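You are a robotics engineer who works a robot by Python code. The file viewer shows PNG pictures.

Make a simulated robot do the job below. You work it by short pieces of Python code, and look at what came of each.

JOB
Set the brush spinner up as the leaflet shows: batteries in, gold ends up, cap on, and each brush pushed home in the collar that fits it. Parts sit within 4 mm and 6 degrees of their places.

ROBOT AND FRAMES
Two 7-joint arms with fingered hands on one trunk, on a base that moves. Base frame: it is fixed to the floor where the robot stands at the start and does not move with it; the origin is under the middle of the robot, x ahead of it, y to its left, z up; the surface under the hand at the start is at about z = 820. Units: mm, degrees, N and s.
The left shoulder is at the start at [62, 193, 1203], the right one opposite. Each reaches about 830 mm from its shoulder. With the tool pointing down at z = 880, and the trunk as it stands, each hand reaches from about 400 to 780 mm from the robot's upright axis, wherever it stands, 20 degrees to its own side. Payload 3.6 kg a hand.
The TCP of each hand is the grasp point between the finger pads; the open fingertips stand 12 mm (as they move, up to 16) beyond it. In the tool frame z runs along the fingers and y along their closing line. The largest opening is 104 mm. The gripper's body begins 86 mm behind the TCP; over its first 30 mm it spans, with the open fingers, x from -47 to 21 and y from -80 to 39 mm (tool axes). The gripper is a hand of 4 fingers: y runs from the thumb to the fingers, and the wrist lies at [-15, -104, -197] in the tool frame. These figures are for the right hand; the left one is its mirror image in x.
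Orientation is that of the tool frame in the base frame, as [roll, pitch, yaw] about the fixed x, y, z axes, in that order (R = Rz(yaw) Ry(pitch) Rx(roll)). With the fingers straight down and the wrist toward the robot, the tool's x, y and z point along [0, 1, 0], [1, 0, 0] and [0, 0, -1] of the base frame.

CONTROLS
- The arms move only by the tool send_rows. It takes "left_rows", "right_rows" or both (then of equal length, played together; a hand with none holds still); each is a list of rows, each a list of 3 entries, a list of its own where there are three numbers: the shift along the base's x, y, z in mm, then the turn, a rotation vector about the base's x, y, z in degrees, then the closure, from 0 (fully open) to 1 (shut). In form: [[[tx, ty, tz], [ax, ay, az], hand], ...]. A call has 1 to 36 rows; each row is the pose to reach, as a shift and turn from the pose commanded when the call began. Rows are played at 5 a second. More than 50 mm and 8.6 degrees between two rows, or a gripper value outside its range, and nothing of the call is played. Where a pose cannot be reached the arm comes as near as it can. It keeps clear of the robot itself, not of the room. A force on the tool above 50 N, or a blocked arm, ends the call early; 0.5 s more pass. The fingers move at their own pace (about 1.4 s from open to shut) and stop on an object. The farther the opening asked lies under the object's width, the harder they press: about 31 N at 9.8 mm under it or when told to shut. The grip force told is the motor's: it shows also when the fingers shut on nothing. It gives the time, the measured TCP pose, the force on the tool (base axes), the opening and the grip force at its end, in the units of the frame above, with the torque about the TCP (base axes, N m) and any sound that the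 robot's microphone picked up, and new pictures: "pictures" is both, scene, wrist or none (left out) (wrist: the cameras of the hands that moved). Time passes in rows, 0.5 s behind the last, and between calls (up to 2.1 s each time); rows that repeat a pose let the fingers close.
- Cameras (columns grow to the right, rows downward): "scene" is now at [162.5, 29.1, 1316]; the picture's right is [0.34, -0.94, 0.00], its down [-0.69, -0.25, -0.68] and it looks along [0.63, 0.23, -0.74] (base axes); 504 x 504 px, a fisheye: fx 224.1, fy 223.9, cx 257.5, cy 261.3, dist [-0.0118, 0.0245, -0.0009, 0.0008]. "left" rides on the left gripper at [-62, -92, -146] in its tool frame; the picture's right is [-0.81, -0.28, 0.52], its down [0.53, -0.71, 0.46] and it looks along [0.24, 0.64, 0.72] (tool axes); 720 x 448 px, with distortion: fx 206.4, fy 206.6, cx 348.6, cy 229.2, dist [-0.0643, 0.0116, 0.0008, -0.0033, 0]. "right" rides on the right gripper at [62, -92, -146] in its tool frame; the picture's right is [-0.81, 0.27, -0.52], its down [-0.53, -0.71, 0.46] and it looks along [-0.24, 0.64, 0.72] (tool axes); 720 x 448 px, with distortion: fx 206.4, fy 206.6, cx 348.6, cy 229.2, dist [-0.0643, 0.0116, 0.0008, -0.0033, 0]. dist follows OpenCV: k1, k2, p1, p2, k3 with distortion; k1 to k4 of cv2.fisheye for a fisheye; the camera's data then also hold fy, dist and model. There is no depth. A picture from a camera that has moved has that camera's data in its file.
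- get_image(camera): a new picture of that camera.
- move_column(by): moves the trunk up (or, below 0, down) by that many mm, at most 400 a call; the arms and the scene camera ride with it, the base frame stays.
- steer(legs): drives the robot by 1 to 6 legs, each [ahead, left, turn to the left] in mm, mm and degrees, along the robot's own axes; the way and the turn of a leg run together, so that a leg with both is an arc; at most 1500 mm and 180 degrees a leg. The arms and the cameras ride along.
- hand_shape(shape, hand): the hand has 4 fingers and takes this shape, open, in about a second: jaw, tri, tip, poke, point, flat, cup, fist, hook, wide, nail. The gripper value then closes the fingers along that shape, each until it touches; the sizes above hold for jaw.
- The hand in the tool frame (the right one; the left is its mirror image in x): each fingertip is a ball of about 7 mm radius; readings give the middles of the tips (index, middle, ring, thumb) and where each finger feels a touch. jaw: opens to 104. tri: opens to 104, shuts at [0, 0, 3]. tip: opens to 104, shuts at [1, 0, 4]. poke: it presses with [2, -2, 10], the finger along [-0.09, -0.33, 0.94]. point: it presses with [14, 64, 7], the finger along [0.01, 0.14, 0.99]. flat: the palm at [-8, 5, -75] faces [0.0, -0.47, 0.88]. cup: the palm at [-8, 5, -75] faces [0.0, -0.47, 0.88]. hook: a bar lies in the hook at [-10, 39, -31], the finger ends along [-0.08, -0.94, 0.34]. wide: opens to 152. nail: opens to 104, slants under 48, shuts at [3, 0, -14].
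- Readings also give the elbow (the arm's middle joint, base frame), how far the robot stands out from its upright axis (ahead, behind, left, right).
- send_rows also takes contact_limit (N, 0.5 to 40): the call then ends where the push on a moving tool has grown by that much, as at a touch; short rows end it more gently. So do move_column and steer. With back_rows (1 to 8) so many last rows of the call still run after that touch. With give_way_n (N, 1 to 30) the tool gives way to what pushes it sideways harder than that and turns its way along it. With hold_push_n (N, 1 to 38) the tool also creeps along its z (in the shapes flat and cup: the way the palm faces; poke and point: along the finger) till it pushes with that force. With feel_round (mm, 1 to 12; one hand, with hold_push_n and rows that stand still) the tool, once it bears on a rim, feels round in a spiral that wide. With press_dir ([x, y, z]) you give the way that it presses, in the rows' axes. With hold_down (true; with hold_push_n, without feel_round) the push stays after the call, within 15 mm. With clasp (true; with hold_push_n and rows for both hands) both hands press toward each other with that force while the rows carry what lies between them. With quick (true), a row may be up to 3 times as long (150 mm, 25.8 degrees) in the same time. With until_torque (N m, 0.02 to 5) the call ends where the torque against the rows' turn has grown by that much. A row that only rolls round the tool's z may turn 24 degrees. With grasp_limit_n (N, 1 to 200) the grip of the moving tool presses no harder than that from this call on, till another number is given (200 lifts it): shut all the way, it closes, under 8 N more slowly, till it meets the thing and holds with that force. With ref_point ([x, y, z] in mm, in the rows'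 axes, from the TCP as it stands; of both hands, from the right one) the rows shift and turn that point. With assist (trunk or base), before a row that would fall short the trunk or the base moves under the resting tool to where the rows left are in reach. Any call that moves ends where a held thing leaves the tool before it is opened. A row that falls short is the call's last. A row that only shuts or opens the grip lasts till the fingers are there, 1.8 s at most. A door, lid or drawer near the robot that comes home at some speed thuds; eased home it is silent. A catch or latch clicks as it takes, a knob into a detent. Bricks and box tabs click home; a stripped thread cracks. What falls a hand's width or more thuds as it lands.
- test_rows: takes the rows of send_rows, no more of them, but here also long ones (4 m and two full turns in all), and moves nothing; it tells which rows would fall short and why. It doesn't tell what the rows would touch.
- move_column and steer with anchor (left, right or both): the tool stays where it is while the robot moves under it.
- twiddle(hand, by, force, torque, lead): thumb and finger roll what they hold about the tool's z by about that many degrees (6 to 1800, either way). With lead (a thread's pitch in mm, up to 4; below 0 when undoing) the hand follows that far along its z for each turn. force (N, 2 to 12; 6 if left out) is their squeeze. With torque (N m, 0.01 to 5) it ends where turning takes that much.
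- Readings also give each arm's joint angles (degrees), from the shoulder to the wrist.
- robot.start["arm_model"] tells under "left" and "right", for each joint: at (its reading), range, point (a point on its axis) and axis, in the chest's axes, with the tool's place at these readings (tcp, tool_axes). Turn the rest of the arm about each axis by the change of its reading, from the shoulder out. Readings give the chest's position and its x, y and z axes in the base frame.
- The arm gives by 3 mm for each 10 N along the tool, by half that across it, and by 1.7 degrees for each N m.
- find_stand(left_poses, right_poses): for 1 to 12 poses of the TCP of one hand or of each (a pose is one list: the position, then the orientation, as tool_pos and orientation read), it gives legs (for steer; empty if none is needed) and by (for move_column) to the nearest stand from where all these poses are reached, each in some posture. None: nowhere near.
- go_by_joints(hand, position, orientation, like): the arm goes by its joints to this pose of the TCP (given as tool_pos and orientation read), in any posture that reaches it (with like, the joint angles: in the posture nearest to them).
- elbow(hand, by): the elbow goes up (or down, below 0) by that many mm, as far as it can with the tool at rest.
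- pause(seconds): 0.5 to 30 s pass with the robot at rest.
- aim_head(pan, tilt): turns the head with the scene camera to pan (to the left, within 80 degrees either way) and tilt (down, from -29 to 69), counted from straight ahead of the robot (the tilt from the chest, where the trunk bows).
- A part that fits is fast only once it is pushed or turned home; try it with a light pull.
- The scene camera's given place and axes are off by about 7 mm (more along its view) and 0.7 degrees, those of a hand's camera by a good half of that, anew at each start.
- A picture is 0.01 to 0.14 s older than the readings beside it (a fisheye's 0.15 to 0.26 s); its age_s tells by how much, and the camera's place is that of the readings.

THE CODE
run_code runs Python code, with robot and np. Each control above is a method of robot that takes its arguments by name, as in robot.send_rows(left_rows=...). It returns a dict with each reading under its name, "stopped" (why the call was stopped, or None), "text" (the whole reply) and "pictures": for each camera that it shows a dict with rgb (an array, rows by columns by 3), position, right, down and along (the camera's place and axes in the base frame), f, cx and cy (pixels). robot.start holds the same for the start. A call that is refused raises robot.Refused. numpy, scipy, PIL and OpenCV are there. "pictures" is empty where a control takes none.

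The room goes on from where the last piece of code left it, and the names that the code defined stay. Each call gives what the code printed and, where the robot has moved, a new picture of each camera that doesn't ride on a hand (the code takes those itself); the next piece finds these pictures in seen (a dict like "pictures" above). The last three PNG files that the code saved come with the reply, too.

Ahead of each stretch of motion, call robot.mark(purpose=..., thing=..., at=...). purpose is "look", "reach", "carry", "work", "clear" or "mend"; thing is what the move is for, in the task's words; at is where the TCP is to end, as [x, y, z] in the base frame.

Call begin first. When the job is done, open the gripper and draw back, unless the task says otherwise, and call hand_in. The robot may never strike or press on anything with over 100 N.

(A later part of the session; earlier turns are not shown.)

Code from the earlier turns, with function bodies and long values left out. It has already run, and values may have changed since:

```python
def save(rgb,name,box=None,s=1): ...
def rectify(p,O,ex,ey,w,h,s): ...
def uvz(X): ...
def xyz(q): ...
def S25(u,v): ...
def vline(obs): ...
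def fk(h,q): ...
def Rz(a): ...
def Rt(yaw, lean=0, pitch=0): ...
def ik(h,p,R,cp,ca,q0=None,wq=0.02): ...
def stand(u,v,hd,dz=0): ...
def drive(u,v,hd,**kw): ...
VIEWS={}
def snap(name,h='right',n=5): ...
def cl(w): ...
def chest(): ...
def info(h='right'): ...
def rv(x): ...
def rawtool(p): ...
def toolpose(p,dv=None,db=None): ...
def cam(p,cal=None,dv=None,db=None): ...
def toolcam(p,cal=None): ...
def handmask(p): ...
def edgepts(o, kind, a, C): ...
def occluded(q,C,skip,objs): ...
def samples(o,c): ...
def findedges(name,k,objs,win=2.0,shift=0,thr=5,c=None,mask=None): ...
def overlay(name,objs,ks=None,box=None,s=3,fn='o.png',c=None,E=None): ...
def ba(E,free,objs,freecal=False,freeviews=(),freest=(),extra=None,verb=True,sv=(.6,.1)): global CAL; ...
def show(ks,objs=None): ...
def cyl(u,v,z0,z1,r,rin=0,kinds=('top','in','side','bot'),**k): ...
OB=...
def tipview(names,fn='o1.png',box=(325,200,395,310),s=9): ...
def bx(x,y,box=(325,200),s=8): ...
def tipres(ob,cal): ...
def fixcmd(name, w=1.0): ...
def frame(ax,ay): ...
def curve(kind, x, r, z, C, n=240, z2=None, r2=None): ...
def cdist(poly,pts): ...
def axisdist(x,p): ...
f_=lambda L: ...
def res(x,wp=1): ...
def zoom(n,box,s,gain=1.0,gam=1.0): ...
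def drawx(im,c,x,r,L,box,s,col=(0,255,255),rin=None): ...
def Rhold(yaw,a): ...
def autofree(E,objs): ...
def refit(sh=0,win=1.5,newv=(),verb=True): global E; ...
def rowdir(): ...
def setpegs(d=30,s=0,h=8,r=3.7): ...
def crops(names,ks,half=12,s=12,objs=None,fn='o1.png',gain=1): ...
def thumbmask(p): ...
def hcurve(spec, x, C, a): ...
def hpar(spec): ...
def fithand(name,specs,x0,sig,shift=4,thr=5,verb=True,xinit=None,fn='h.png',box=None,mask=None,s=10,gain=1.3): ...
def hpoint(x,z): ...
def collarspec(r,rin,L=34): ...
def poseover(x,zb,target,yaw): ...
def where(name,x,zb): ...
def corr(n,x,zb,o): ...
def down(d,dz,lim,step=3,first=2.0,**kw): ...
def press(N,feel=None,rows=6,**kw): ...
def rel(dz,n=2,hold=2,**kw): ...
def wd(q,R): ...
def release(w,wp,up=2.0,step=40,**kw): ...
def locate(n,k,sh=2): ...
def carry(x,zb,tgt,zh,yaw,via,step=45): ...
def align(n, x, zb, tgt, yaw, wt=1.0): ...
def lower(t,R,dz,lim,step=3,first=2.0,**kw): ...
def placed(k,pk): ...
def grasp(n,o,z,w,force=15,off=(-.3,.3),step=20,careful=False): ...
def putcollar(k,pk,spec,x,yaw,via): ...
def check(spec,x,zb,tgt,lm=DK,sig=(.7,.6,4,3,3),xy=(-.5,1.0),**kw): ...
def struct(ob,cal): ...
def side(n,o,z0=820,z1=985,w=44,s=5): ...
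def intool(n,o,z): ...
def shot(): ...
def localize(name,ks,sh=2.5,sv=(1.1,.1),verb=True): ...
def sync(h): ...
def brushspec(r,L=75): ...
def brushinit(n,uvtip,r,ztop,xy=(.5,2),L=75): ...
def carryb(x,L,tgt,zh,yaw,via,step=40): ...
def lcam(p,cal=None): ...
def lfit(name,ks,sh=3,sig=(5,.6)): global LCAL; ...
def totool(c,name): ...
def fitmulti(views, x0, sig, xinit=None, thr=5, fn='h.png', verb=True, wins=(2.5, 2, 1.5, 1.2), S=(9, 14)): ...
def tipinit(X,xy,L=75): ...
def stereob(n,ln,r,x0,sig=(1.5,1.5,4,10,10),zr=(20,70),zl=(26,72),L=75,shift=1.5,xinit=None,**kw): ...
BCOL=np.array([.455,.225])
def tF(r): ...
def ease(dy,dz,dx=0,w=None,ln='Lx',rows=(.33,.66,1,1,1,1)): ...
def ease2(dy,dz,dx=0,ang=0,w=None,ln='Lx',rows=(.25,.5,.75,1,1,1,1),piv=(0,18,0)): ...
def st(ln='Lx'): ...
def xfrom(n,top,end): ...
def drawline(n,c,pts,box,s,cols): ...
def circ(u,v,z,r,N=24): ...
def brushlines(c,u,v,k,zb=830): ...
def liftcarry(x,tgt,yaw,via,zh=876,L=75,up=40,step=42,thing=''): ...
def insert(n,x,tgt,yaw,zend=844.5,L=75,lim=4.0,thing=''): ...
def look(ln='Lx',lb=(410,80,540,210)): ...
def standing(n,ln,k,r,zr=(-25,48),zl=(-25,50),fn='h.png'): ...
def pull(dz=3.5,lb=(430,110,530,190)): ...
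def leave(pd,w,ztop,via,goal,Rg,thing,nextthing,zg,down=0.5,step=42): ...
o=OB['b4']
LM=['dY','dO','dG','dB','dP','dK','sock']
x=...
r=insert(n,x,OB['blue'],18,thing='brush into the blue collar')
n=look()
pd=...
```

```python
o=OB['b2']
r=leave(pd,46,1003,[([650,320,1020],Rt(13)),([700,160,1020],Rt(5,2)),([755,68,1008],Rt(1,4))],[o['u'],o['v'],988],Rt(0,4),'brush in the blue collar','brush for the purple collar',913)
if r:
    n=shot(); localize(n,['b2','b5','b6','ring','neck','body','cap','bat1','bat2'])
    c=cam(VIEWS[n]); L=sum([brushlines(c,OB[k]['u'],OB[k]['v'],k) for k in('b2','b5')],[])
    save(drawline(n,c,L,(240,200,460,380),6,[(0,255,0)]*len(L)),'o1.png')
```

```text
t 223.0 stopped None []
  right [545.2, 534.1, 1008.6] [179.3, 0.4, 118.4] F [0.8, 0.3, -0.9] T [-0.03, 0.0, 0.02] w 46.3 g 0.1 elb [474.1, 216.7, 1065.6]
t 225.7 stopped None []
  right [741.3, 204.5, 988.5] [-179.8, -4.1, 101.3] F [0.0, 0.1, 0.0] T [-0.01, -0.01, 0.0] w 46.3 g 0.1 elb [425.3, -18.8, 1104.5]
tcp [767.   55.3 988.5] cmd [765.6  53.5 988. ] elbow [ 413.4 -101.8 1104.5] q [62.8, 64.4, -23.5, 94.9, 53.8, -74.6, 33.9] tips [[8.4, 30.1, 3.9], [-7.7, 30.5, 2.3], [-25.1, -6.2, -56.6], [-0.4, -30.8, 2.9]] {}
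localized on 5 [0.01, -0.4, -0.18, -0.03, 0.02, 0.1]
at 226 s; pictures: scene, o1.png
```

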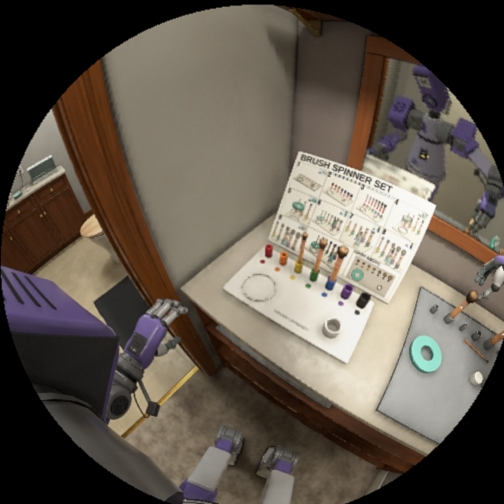

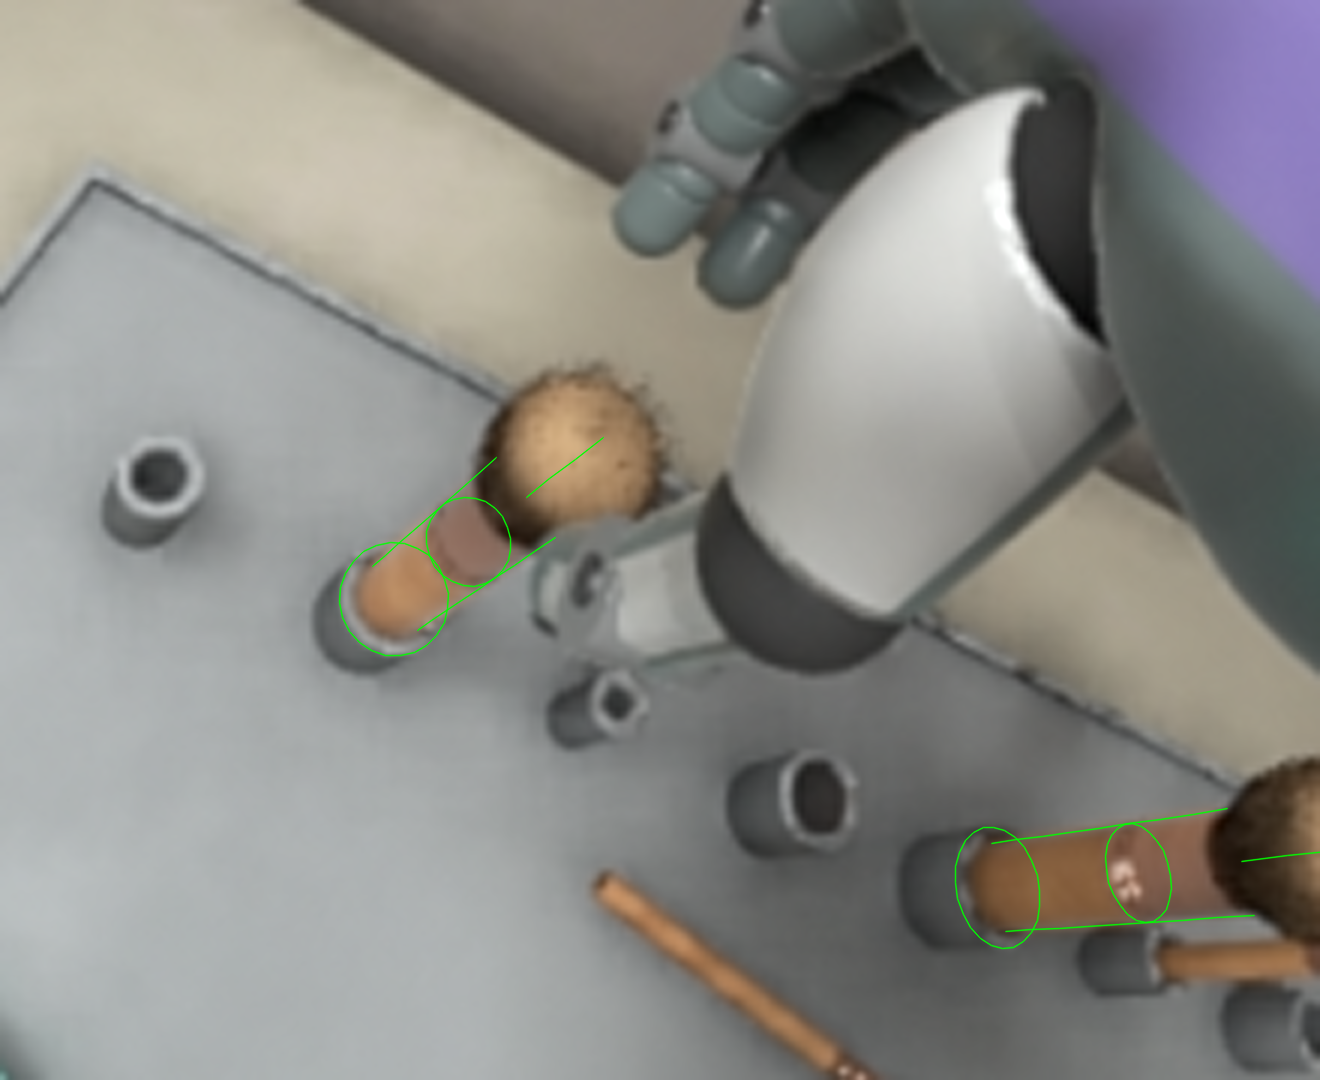

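```python
o=OB['b2']
r=grasp(n,o,913,8.0,force=14,off=(0,1.0),step=22)
n=shot(); localize(n,['b5','b6','ring','neck','body','cap','bat1','bat2'])
save(zoom(n,(280,190,440,350),6,1.4,.85),'o1.png'); print(intool(n,o,909))
x=xfrom(n,[o['u'],o['v'],905],[o['u'],o['v'],830]); print(x)
tc=r.get('right_touch')
if tc and all(tc[i] is not None for i in(0,1,3)) and 10<r['right_width']<16 and np.linalg.norm(r['right_ft_force'])<3:
    r=liftcarry(x,OB['purple'],15,[([745,68,985],0),([690,150,995],4),([648,280,990],11)],thing='brush for the purple collar')
    if r:
        n=shot(); snap('Lx','left',6); localize(n,LM+['black']); _=lfit('Lx',['red','orange','yellow','green','blue','purple'])
        x=stereob(n,'Lx',9.0,x,col=BCOL,zl=(20,72))
```

```text
offset [0.4 1.  0.4] [0.01, 0.22, 0.04]
t 228.8 stopped None []
  right [739.2, 202.9, 912.4] [-180.0, -4.0, 101.2] F [-0.2, 0.8, -0.4] T [-0.02, 0.03, 0.02] w 16.3 g 10.6 elb [413.2, -21.2, 1085.9]
tcp [764.6  54.1 912.4] cmd [764.7  53.2 913. ] elbow [ 401.  -101.8 1085.9] q [55.0, 63.5, -26.4, 92.6, 50.0, -63.8, 36.2] tips [[8.8, 13.3, 4.1], [-9.2, 13.0, 3.0], [-24.3, -6.4, -59.7], [0.0, -12.7, 1.8]] {'right_touch': [[6.2, 8.7, 3.0], [-6.5, 9.0, 2.7], None, [-1.4, -7.9, 2.0]]}
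localized on 2 [0.08, -0.31, 0.22, -0.02, 0.02, 0.14]
[-0.8  1.2  3.9]
[-0.8  1.2  4.4 -0.1 -4. ]
at 229 s; pictures: scene, o1.png
```

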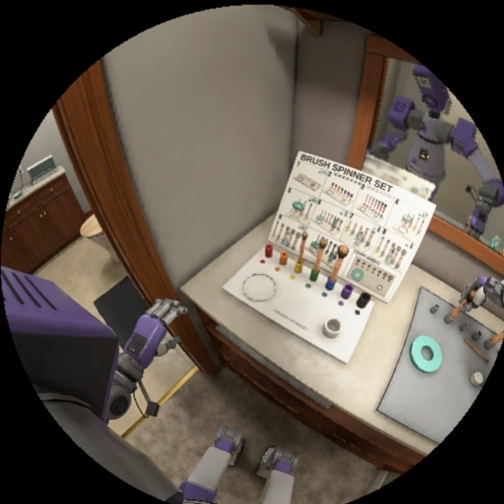

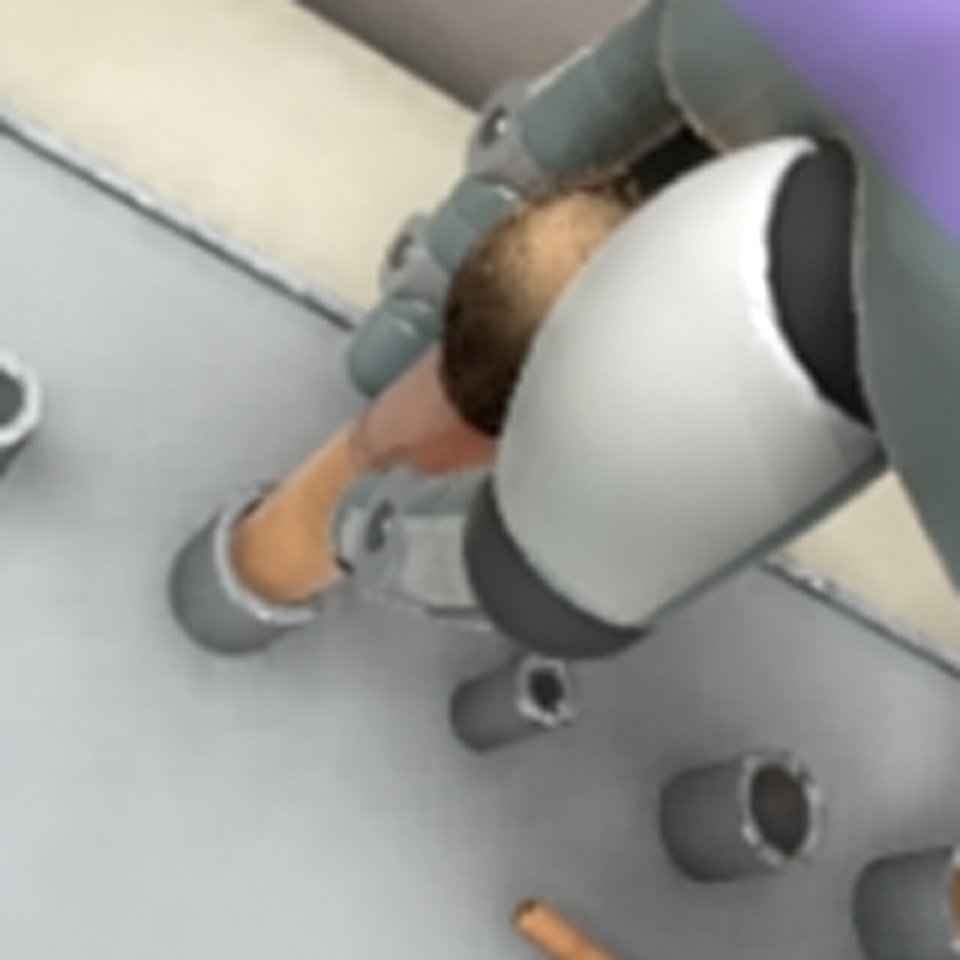

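```python
r=liftcarry(x,OB['purple'],15,[([745,68,985],0),([690,150,995],4),([648,280,990],11)],thing='brush for the purple collar')
if r:
    n=shot(); snap('Lx','left',6); localize(n,LM+['black']); _=lfit('Lx',['red','orange','yellow','green','blue','purple'])
    x=stereob(n,'Lx',9.0,x,col=BCOL,zl=(20,72))
```

```text
t 232.3 stopped None []
  right [557.8, 499.1, 957.5] [179.7, -3.7, 116.2] F [0.2, 0.4, -0.1] T [0.05, -0.03, -0.02] w 14.5 g 13.8 elb [459.7, 165.9, 1035.6]
tcp [644.8 380.1 957.5] cmd [643.3 380.4 958.9] elbow [ 483.3   72.6 1035.6] q [74.4, 28.9, -48.6, 112.1, 28.9, -96.1, 57.5] tips [[8.1, 12.7, 3.8], [-10.1, 13.3, 4.5], [-24.8, -3.7, -66.0], [0.0, -12.7, 1.8]] {'right_touch': [[4.9, 7.5, 2.8], [-6.2, 8.9, 3.3], None, [-0.4, -8.7, 2.0]]}
localized on 8 [-0.03, -0.35, -0.11, -0.02, 0.01, -0.06]
left cam [-1.04, 3.06, -1.44, -0.2, -0.37, -0.18] n 251 med 0.13
stereo [-1.46, 1.28, 5.39, 1.17, -2.17] sd [0.8 1.3 0.4 1.  0.6] n [np.int64(54), np.int64(69)] med 0.17
end [644.3 380.4 874.1] tilt [-1.3  1.2]
at 232 s; pictures: scene, h.png
```

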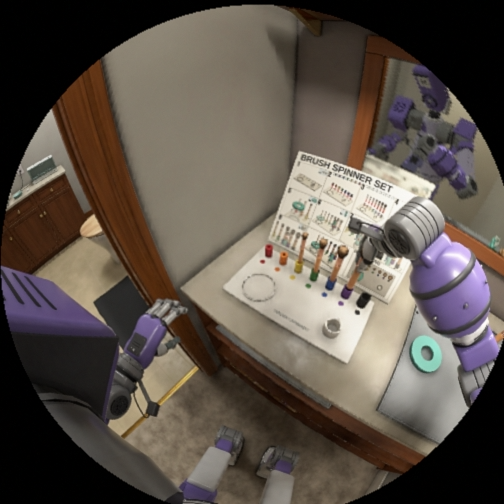

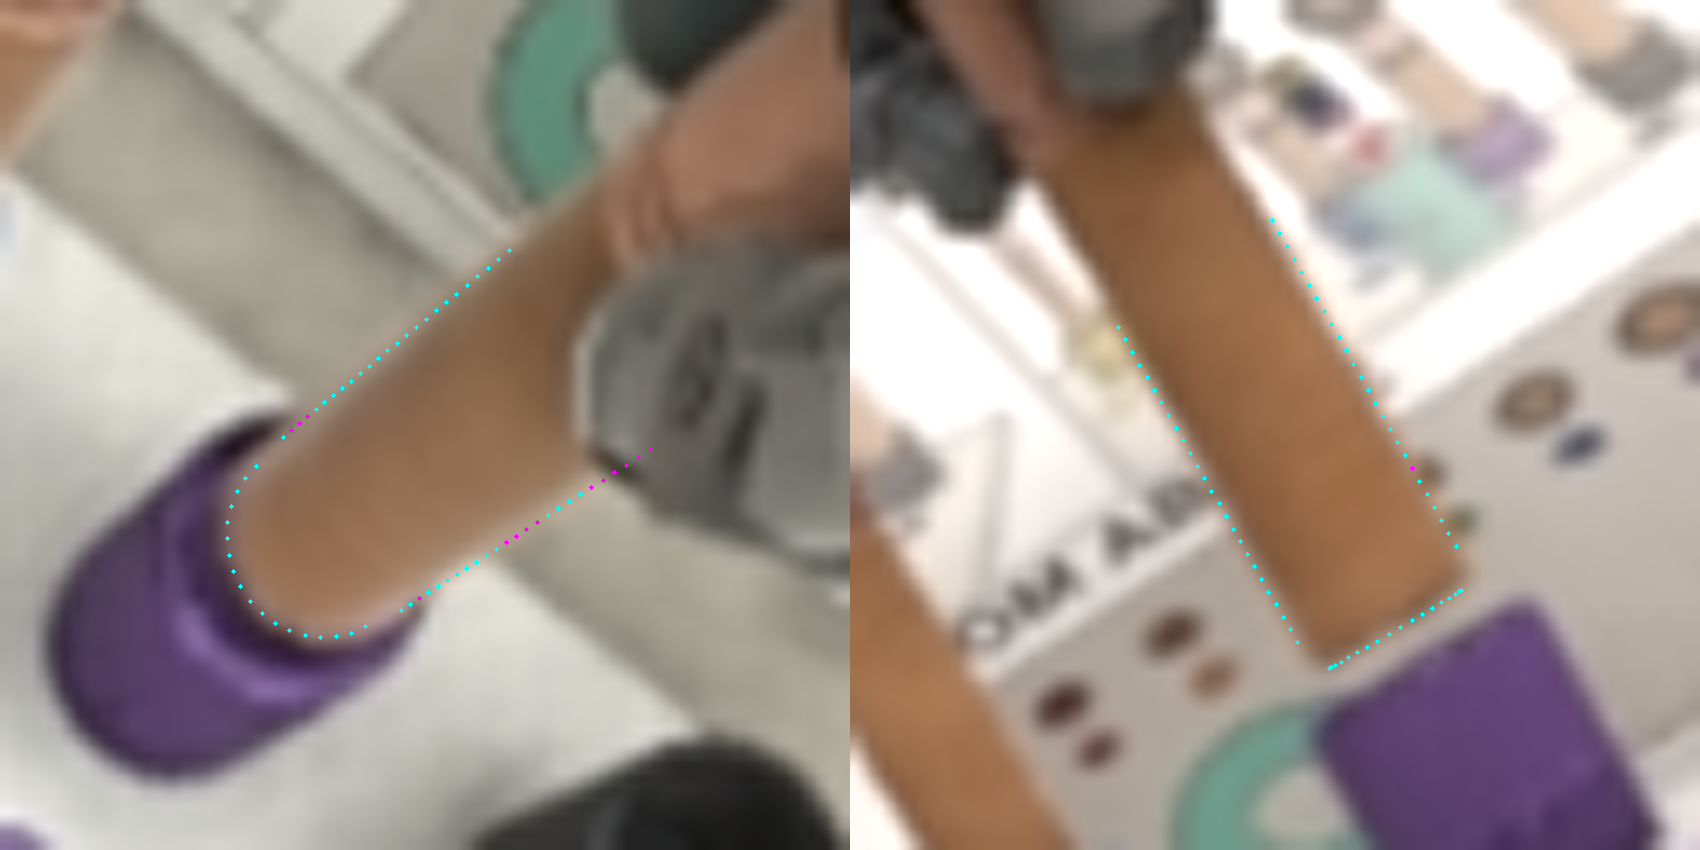

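```python
r=insert(n,x,OB['purple'],15,thing='brush into the purple collar'); n=look()
if r.get('heard'): pd=pull(lb=(480,80,580,160))
```

```text
offset [ 1.4 -0.9 -0.8] [-0.17, -0.4, -0.27]
t 235.1 stopped stopped in row 10 (right hand): the force on the tool changed by as much as was asked; the commanded pose now lies on the row's line, as far along as the tool got [('heard', 'snap')]
  right [554.6, 500.3, 932.0] [178.7, -2.5, 116.7] F [-0.1, -0.5, 1.6] T [0.0, -0.01, -0.04] w 13.1 g 14.1 elb [454.0, 160.1, 1027.2]
tcp [641.9 381.9 932. ] cmd [641.9 381.9 932. ] elbow [ 476.6   68.  1027.2] q [72.3, 29.5, -51.8, 111.7, 25.4, -92.7, 58.5] tips [[8.1, 12.7, 3.8], [-10.1, 13.3, 4.5], [-24.8, -3.7, -66.0], [0.0, -12.7, 1.8]] {'right_touch': [[6.2, 8.0, 3.0], [-5.9, 8.4, 4.9], None, [-1.2, -7.4, 2.4]]}
end z 848.1
t 235.9 stopped None []
  right [555.3, 500.2, 934.7] [178.8, -2.5, 116.7] F [-1.1, -0.6, -0.8] T [-0.05, 0.0, -0.01] w 12.9 g 13.9 elb [453.1, 160.1, 1023.2]
mean F [-0.48, -0.26, -0.32]
at 236 s; pictures: scene, o1.png
```

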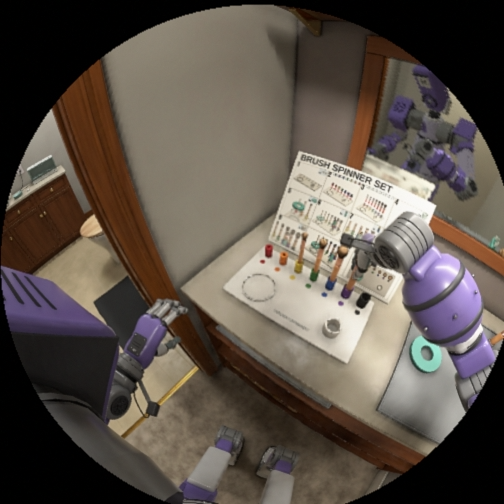

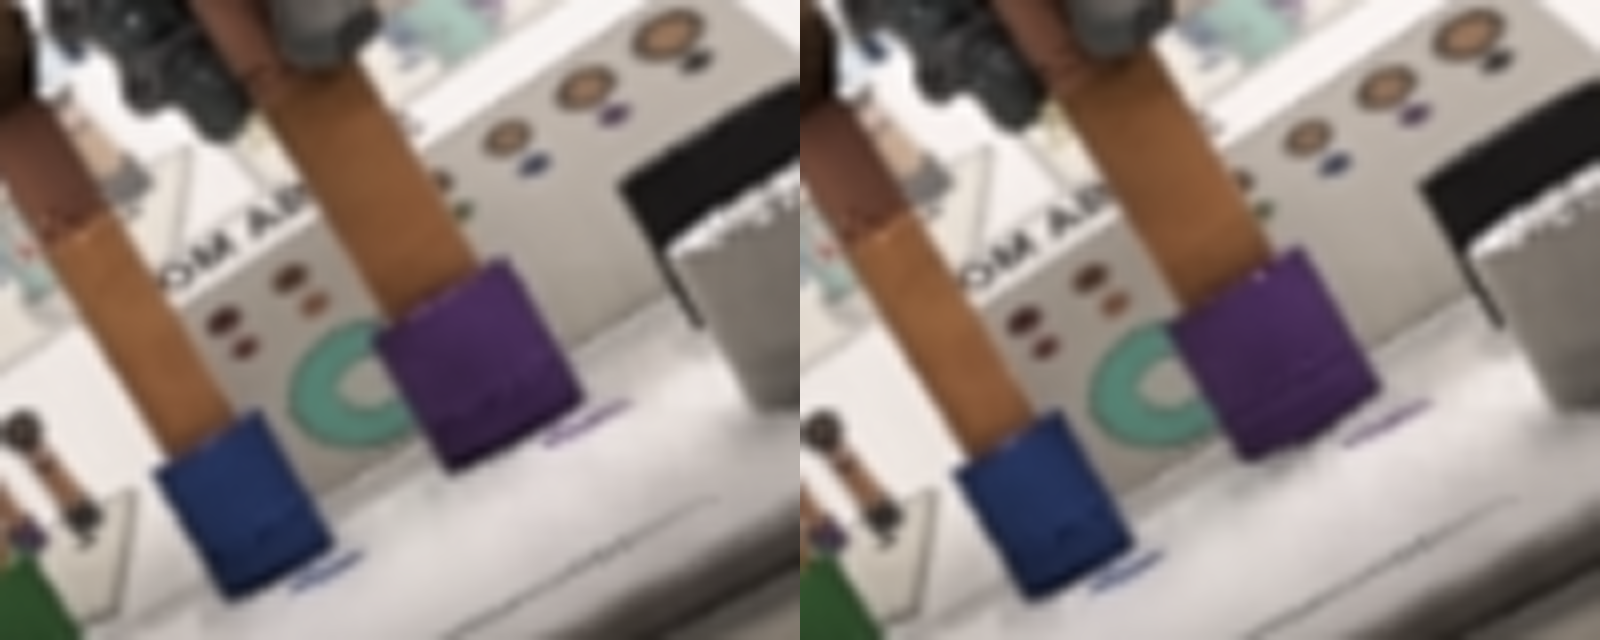

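```python
o=OB['b5']
r=leave(pd,50,1008,[([655,270,1022],Rt(11,3)),([690,80,1022],Rt(1,4)),([752,-105,1012],Rt(-9,5))],[o['u'],o['v'],992],Rt(-10,5),'brush in the purple collar','brush for the black collar',916)
if r:
    n=shot(); localize(n,['b5','b6','ring','neck','body','cap','bat1','bat2','bowl'])
    c=cam(VIEWS[n]); L=sum([brushlines(c,OB[k]['u'],OB[k]['v'],k) for k in('b5','b6')],[])
    save(drawline(n,c,L,(220,200,440,380),6,[(0,255,0)]*len(L)),'o1.png')
```

```text
t 239.0 stopped None []
  right [556.4, 485.2, 1012.7] [179.1, -2.4, 115.6] F [-1.2, -0.4, -0.3] T [0.01, -0.03, -0.01] w 49.6 g 0.1 elb [474.5, 174.2, 1059.1]
t 242.2 stopped None []
  right [775.9, 24.3, 990.3] [-179.9, -4.9, 91.2] F [-0.2, 0.1, -0.7] T [-0.03, 0.01, 0.02] w 49.6 g 0.0 elb [390.1, -66.5, 1144.4]
tcp [ 765.6 -128.2  990.3] cmd [ 766.  -126.4  992. ] elbow [ 369.5 -141.6 1144.4] q [48.0, 76.3, -9.7, 75.6, 67.8, -63.4, 18.5] tips [[9.9, 32.1, 3.9], [-9.4, 32.2, 3.3], [-25.3, -7.5, -55.3], [-0.7, -33.2, 1.8]] {}
localized on 5 [0.99, 0.43, 0.78, 0.03, 0.03, 0.08]
at 242 s; pictures: scene, o1.png
```

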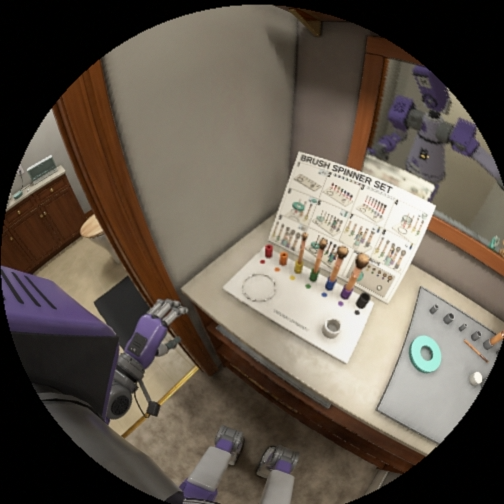

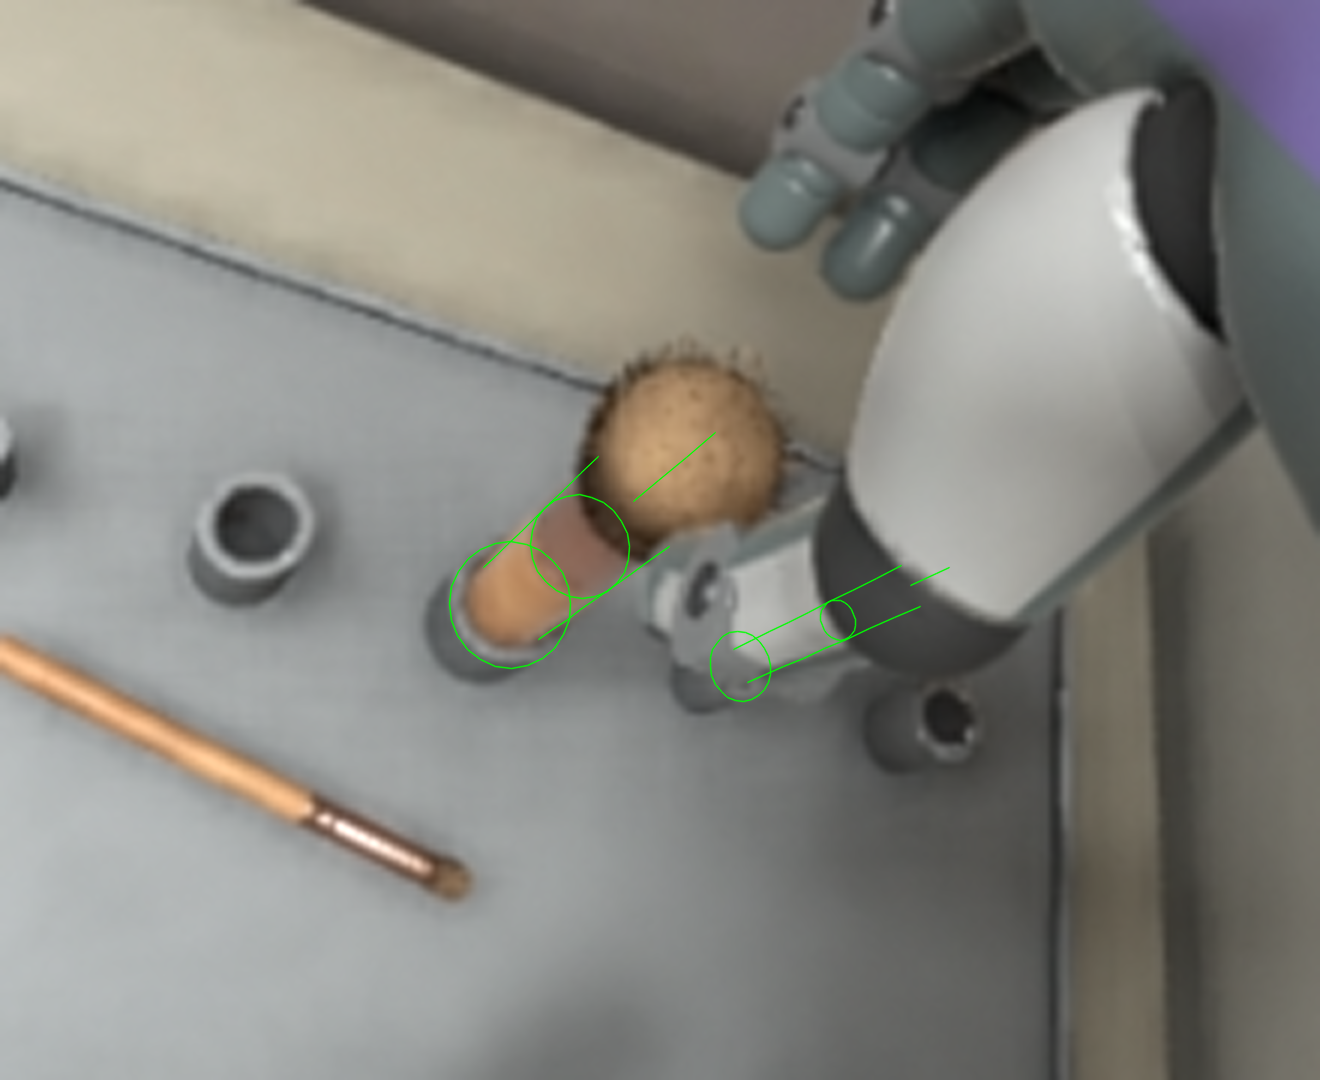

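```python
o=OB['b5']
r=grasp(n,o,915,11.5,force=15,off=(0,1.0),step=22)
n=shot(); localize(n,['b6','ring','neck','body','cap','bat1','bat2'])
save(zoom(n,(280,190,440,350),6,1.4,.85),'o1.png'); print(intool(n,o,911))
x=xfrom(n,[o['u'],o['v'],905],[o['u'],o['v'],830]); print(x)
tc=r.get('right_touch')
if tc and all(tc[i] is not None and tc[i][2]>-6 for i in(0,1,3)) and 13<r['right_width']<21 and np.linalg.norm(r['right_ft_force'])<3:
    r=liftcarry(x,OB['black'],12,[([752,-110,985],-10),([710,-10,1000],-5),([665,130,998],2),([650,240,990],8)],thing='brush for the black collar')
    if r:
        n=shot(); snap('Lx','left',6); localize(n,LM+['blue','purple']); _=lfit('Lx',['red','orange','yellow','green','blue','purple'])
        x=stereob(n,'Lx',10.5,x,col=BCOL,zl=(18,72))
```

```text
offset [ 0.6 -1.2 -0.7] [0.02, 0.17, 0.01]
t 245.0 stopped None []
  right [775.9, 26.5, 914.7] [179.9, -4.8, 91.3] F [0.6, 0.1, -0.5] T [0.01, -0.01, -0.01] w 15.9 g 10.5 elb [386.2, -59.5, 1114.9]
tcp [ 766.1 -126.   914.7] cmd [ 764.9 -126.5  915. ] elbow [ 367.1 -134.  1114.9] q [40.9, 71.7, -10.5, 73.2, 65.0, -54.1, 18.6] tips [[9.2, 11.3, 3.1], [-9.1, 14.2, 3.6], [-25.2, -7.4, -60.1], [0.7, -15.8, 2.1]] {'right_touch': [[6.2, 8.8, 3.1], [-6.2, 8.8, 3.3], None, [0.0, -10.4, 2.2]]}
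localized on 3 [1.03, 1.73, 1.09, 0.03, 0.04, 0.03]
[-2.9 -0.3  4.1]
[-2.9 -0.3  6.6 -0.1 -4.9]
t 249.1 stopped None []
  right [566.5, 455.1, 961.6] [179.9, -4.8, 113.2] F [0.5, 0.5, -1.4] T [0.0, -0.01, 0.02] w 16.8 g 10.9 elb [449.2, 127.1, 1030.5]
tcp [644.7 335.3 961.6] cmd [646.7 332.9 961.3] elbow [ 465.4   36.6 1030.5] q [69.4, 34.9, -42.4, 117.4, 30.6, -96.3, 56.9] tips [[7.9, 11.6, 3.5], [-8.0, 12.9, 3.4], [-24.7, -4.8, -64.8], [-0.8, -16.9, 1.8]] {'right_touch': [[5.1, 7.3, 2.2], [-5.4, 9.2, 3.6], None, [0.2, -9.6, 2.2]]}
localized on 9 [0.85, -0.91, -0.19, -0.01, -0.04, 0.03]
left cam [-1.34, 2.56, -3.04, -0.21, -0.57, -0.1] n 251 med 0.13
stereo [-3.48, 0.12, 6.03, 0.33, -1.92] sd [0.8 1.2 0.3 1.  0.7] n [np.int64(51), np.int64(70)] med 0.2
end [645.  334.5 876.8] tilt [-0.8  2.8]
at 249 s; pictures: scene, o1.png, h.png
```

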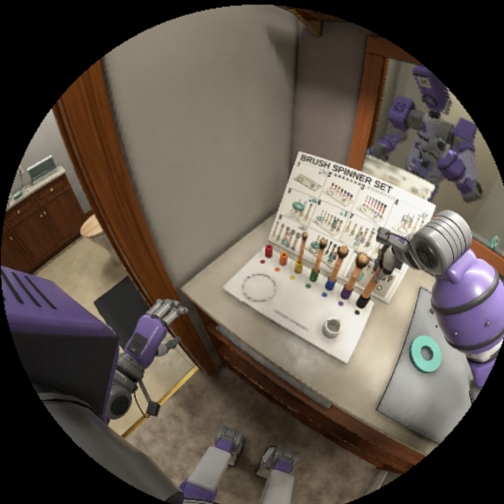

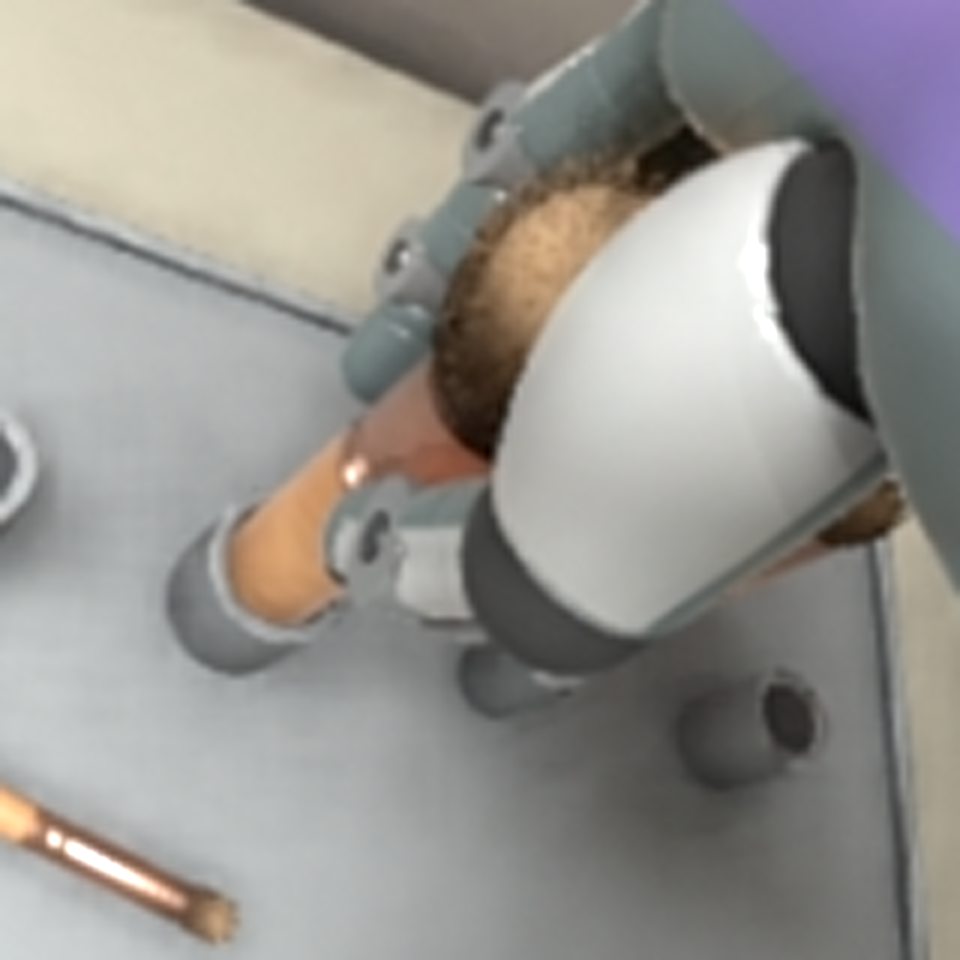

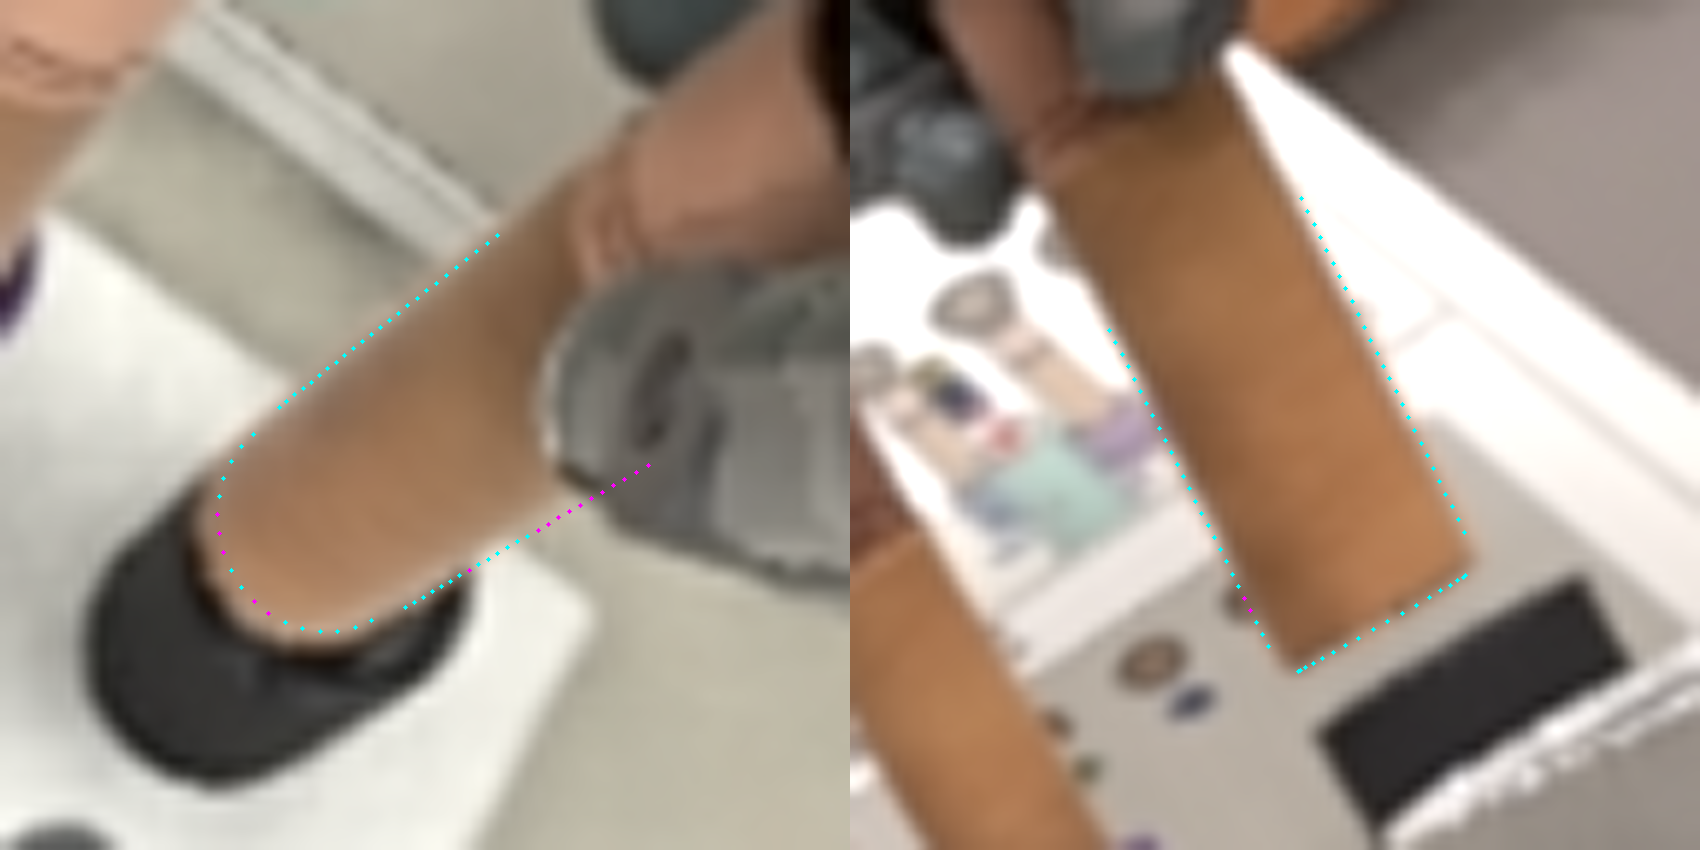

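```python
x=stereob(n,'Lx',10.5,np.array([0,-.3,6.3,0,-3.5]),sig=(.7,.8,4,10,10),col=BCOL,zl=(18,72),zr=(25,70),shift=2.5)
overlay('Lx',OB,['blue','purple','black','sock'],box=(460,60,620,180),s=7,fn='o1.png',c=lcam(VIEWS['Lx']))
overlay(n,OB,LM+['blue','purple','black'],box=(200,180,400,400),s=5,fn='o2.png')
```

```text
stereo [-1.44, -1.23, 6.11, 0.55, -2.98] sd [0.5 0.7 0.3 0.6 0.5] n [np.int64(50), np.int64(69)] med 0.26
end [643.3 334.7 876.9] tilt [-0.8  1.7]
at 249 s; pictures: h.png, o1.png, o2.png
```

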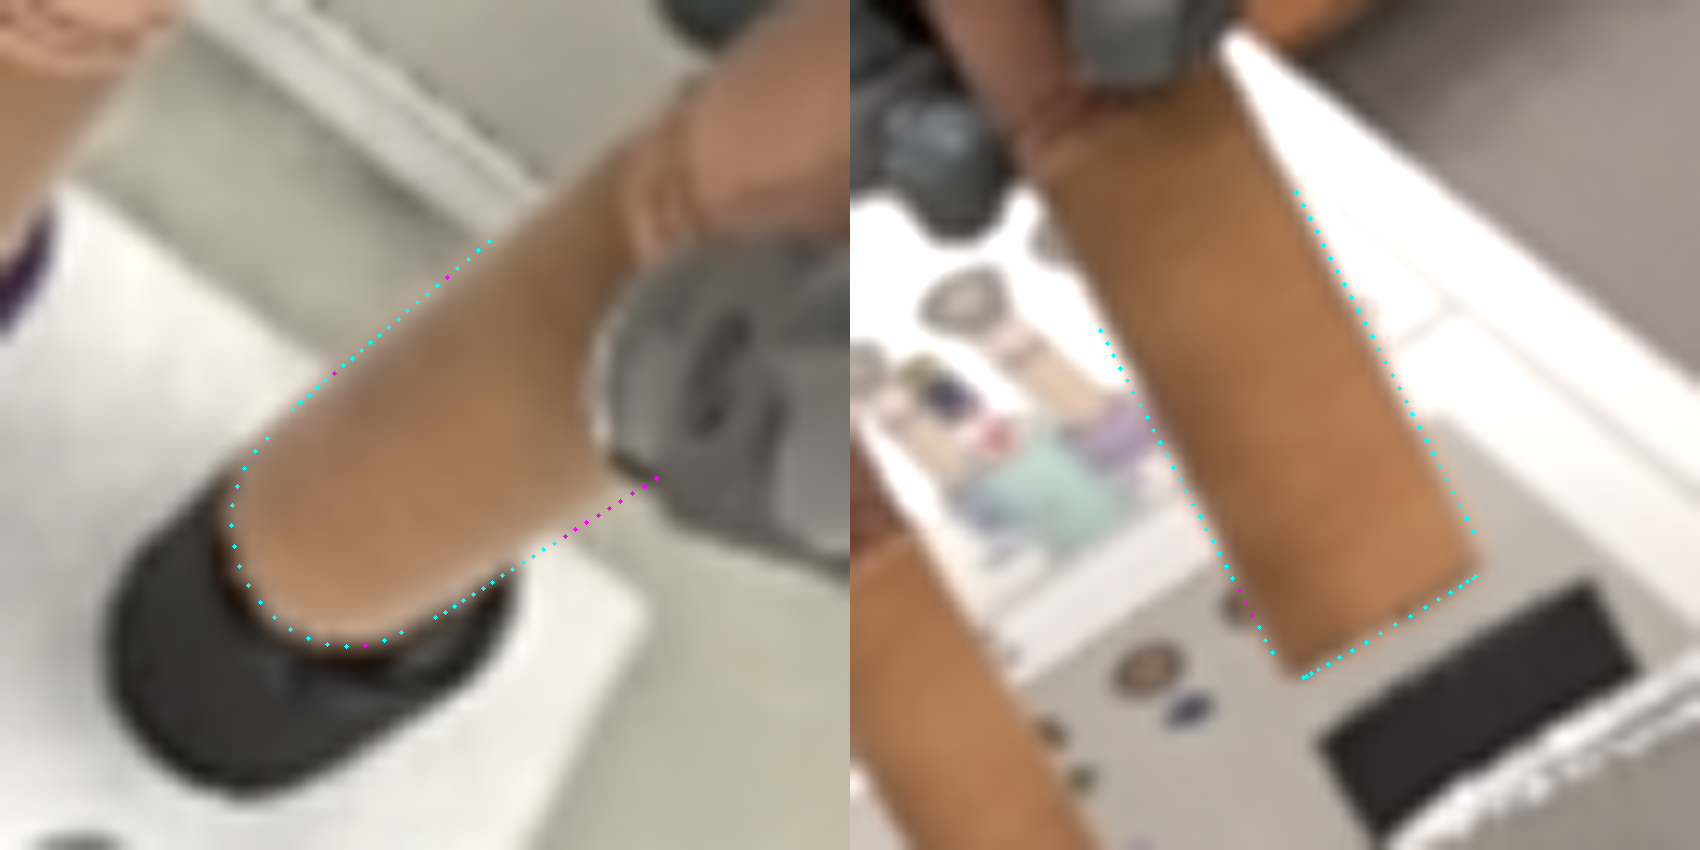

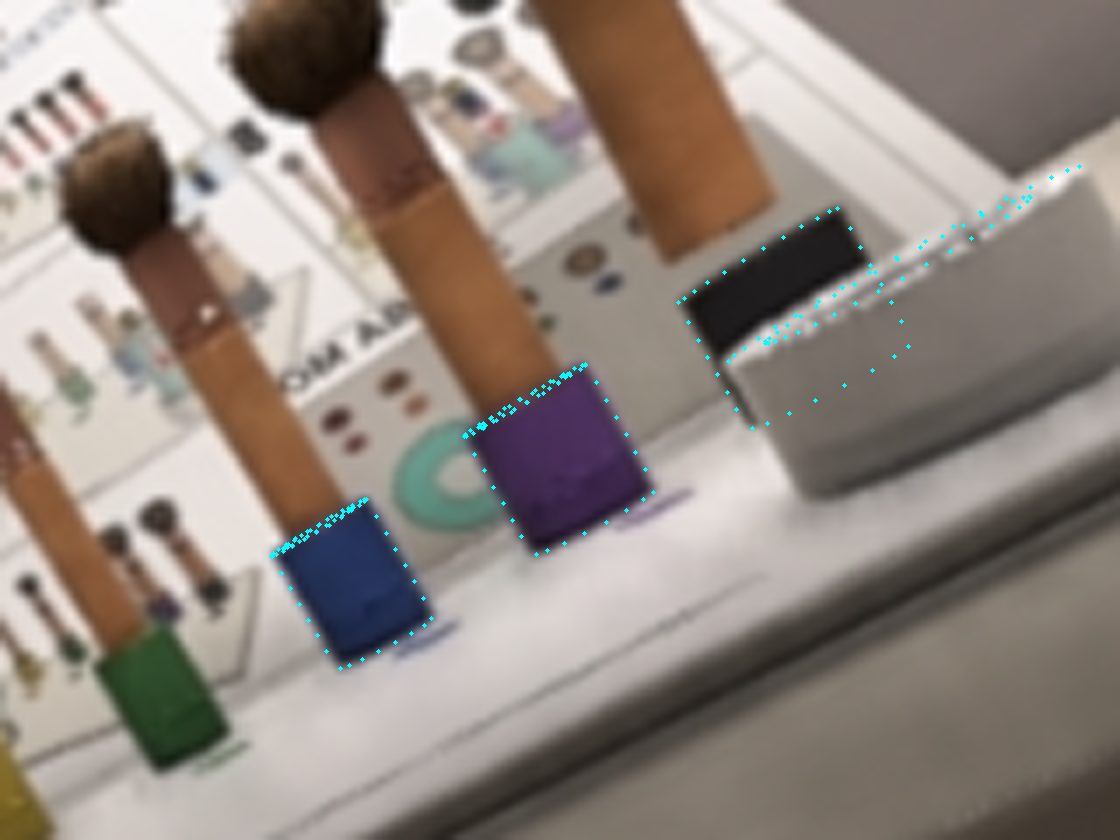

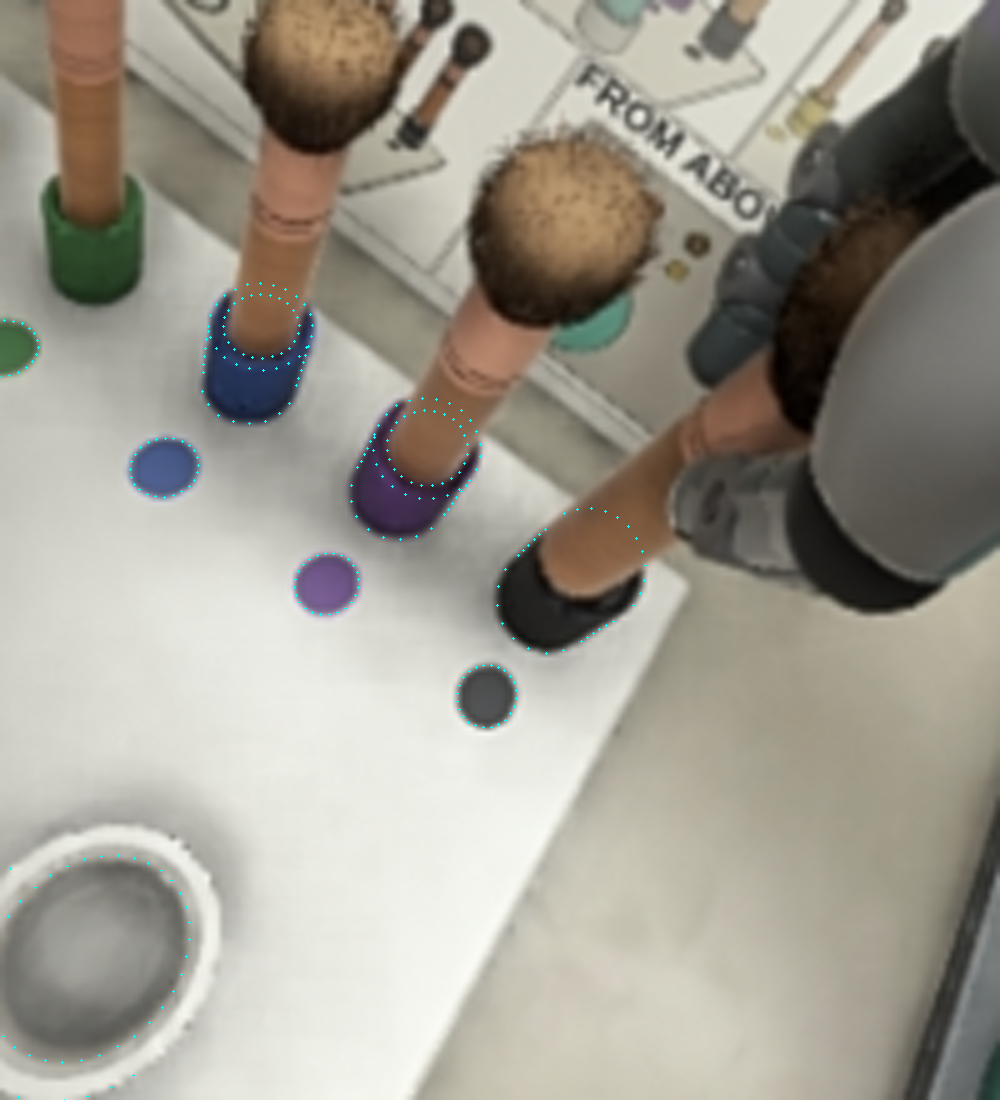

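```python
r=insert(n,x,OB['black'],12,thing='brush into the black collar'); n=look(lb=(480,50,610,180))
if r.get('heard'): pd=pull(lb=(520,60,620,140))
```

```text
offset [-1.2  0.7  0.2] [0.03, -0.15, -0.1]
t 251.9 stopped stopped in row 11 (right hand): the force on the tool changed by as much as was asked; the commanded pose now lies on the row's line, as far along as the tool got [('heard', 'snap')]
  right [571.2, 452.6, 932.9] [179.5, -2.9, 113.3] F [-0.1, -0.4, 1.0] T [0.01, -0.03, -0.03] w 15.0 g 14.6 elb [443.1, 123.9, 1021.2]
tcp [648.8 331.9 932.9] cmd [648.8 331.9 932.9] elbow [ 458.8   34.7 1021.2] q [67.8, 35.4, -45.5, 115.8, 27.2, -93.2, 57.2] tips [[9.6, 10.6, 3.2], [-8.4, 13.4, 3.7], [-24.7, -4.8, -64.8], [0.2, -14.6, 2.8]] {'right_touch': [[4.9, 7.2, 2.5], [-7.0, 9.2, 2.9], None, [-0.4, -10.1, 1.6]]}
end z 848.2
t 252.9 stopped None []
  right [570.6, 452.9, 935.5] [179.5, -2.9, 113.3] F [0.2, 0.1, -0.2] T [0.03, 0.04, 0.01] w 15.5 g 9.5 elb [445.4, 121.3, 1022.7]
mean F [-0.05, -0.09, -0.59]
at 253 s; pictures: scene, o1.png
```

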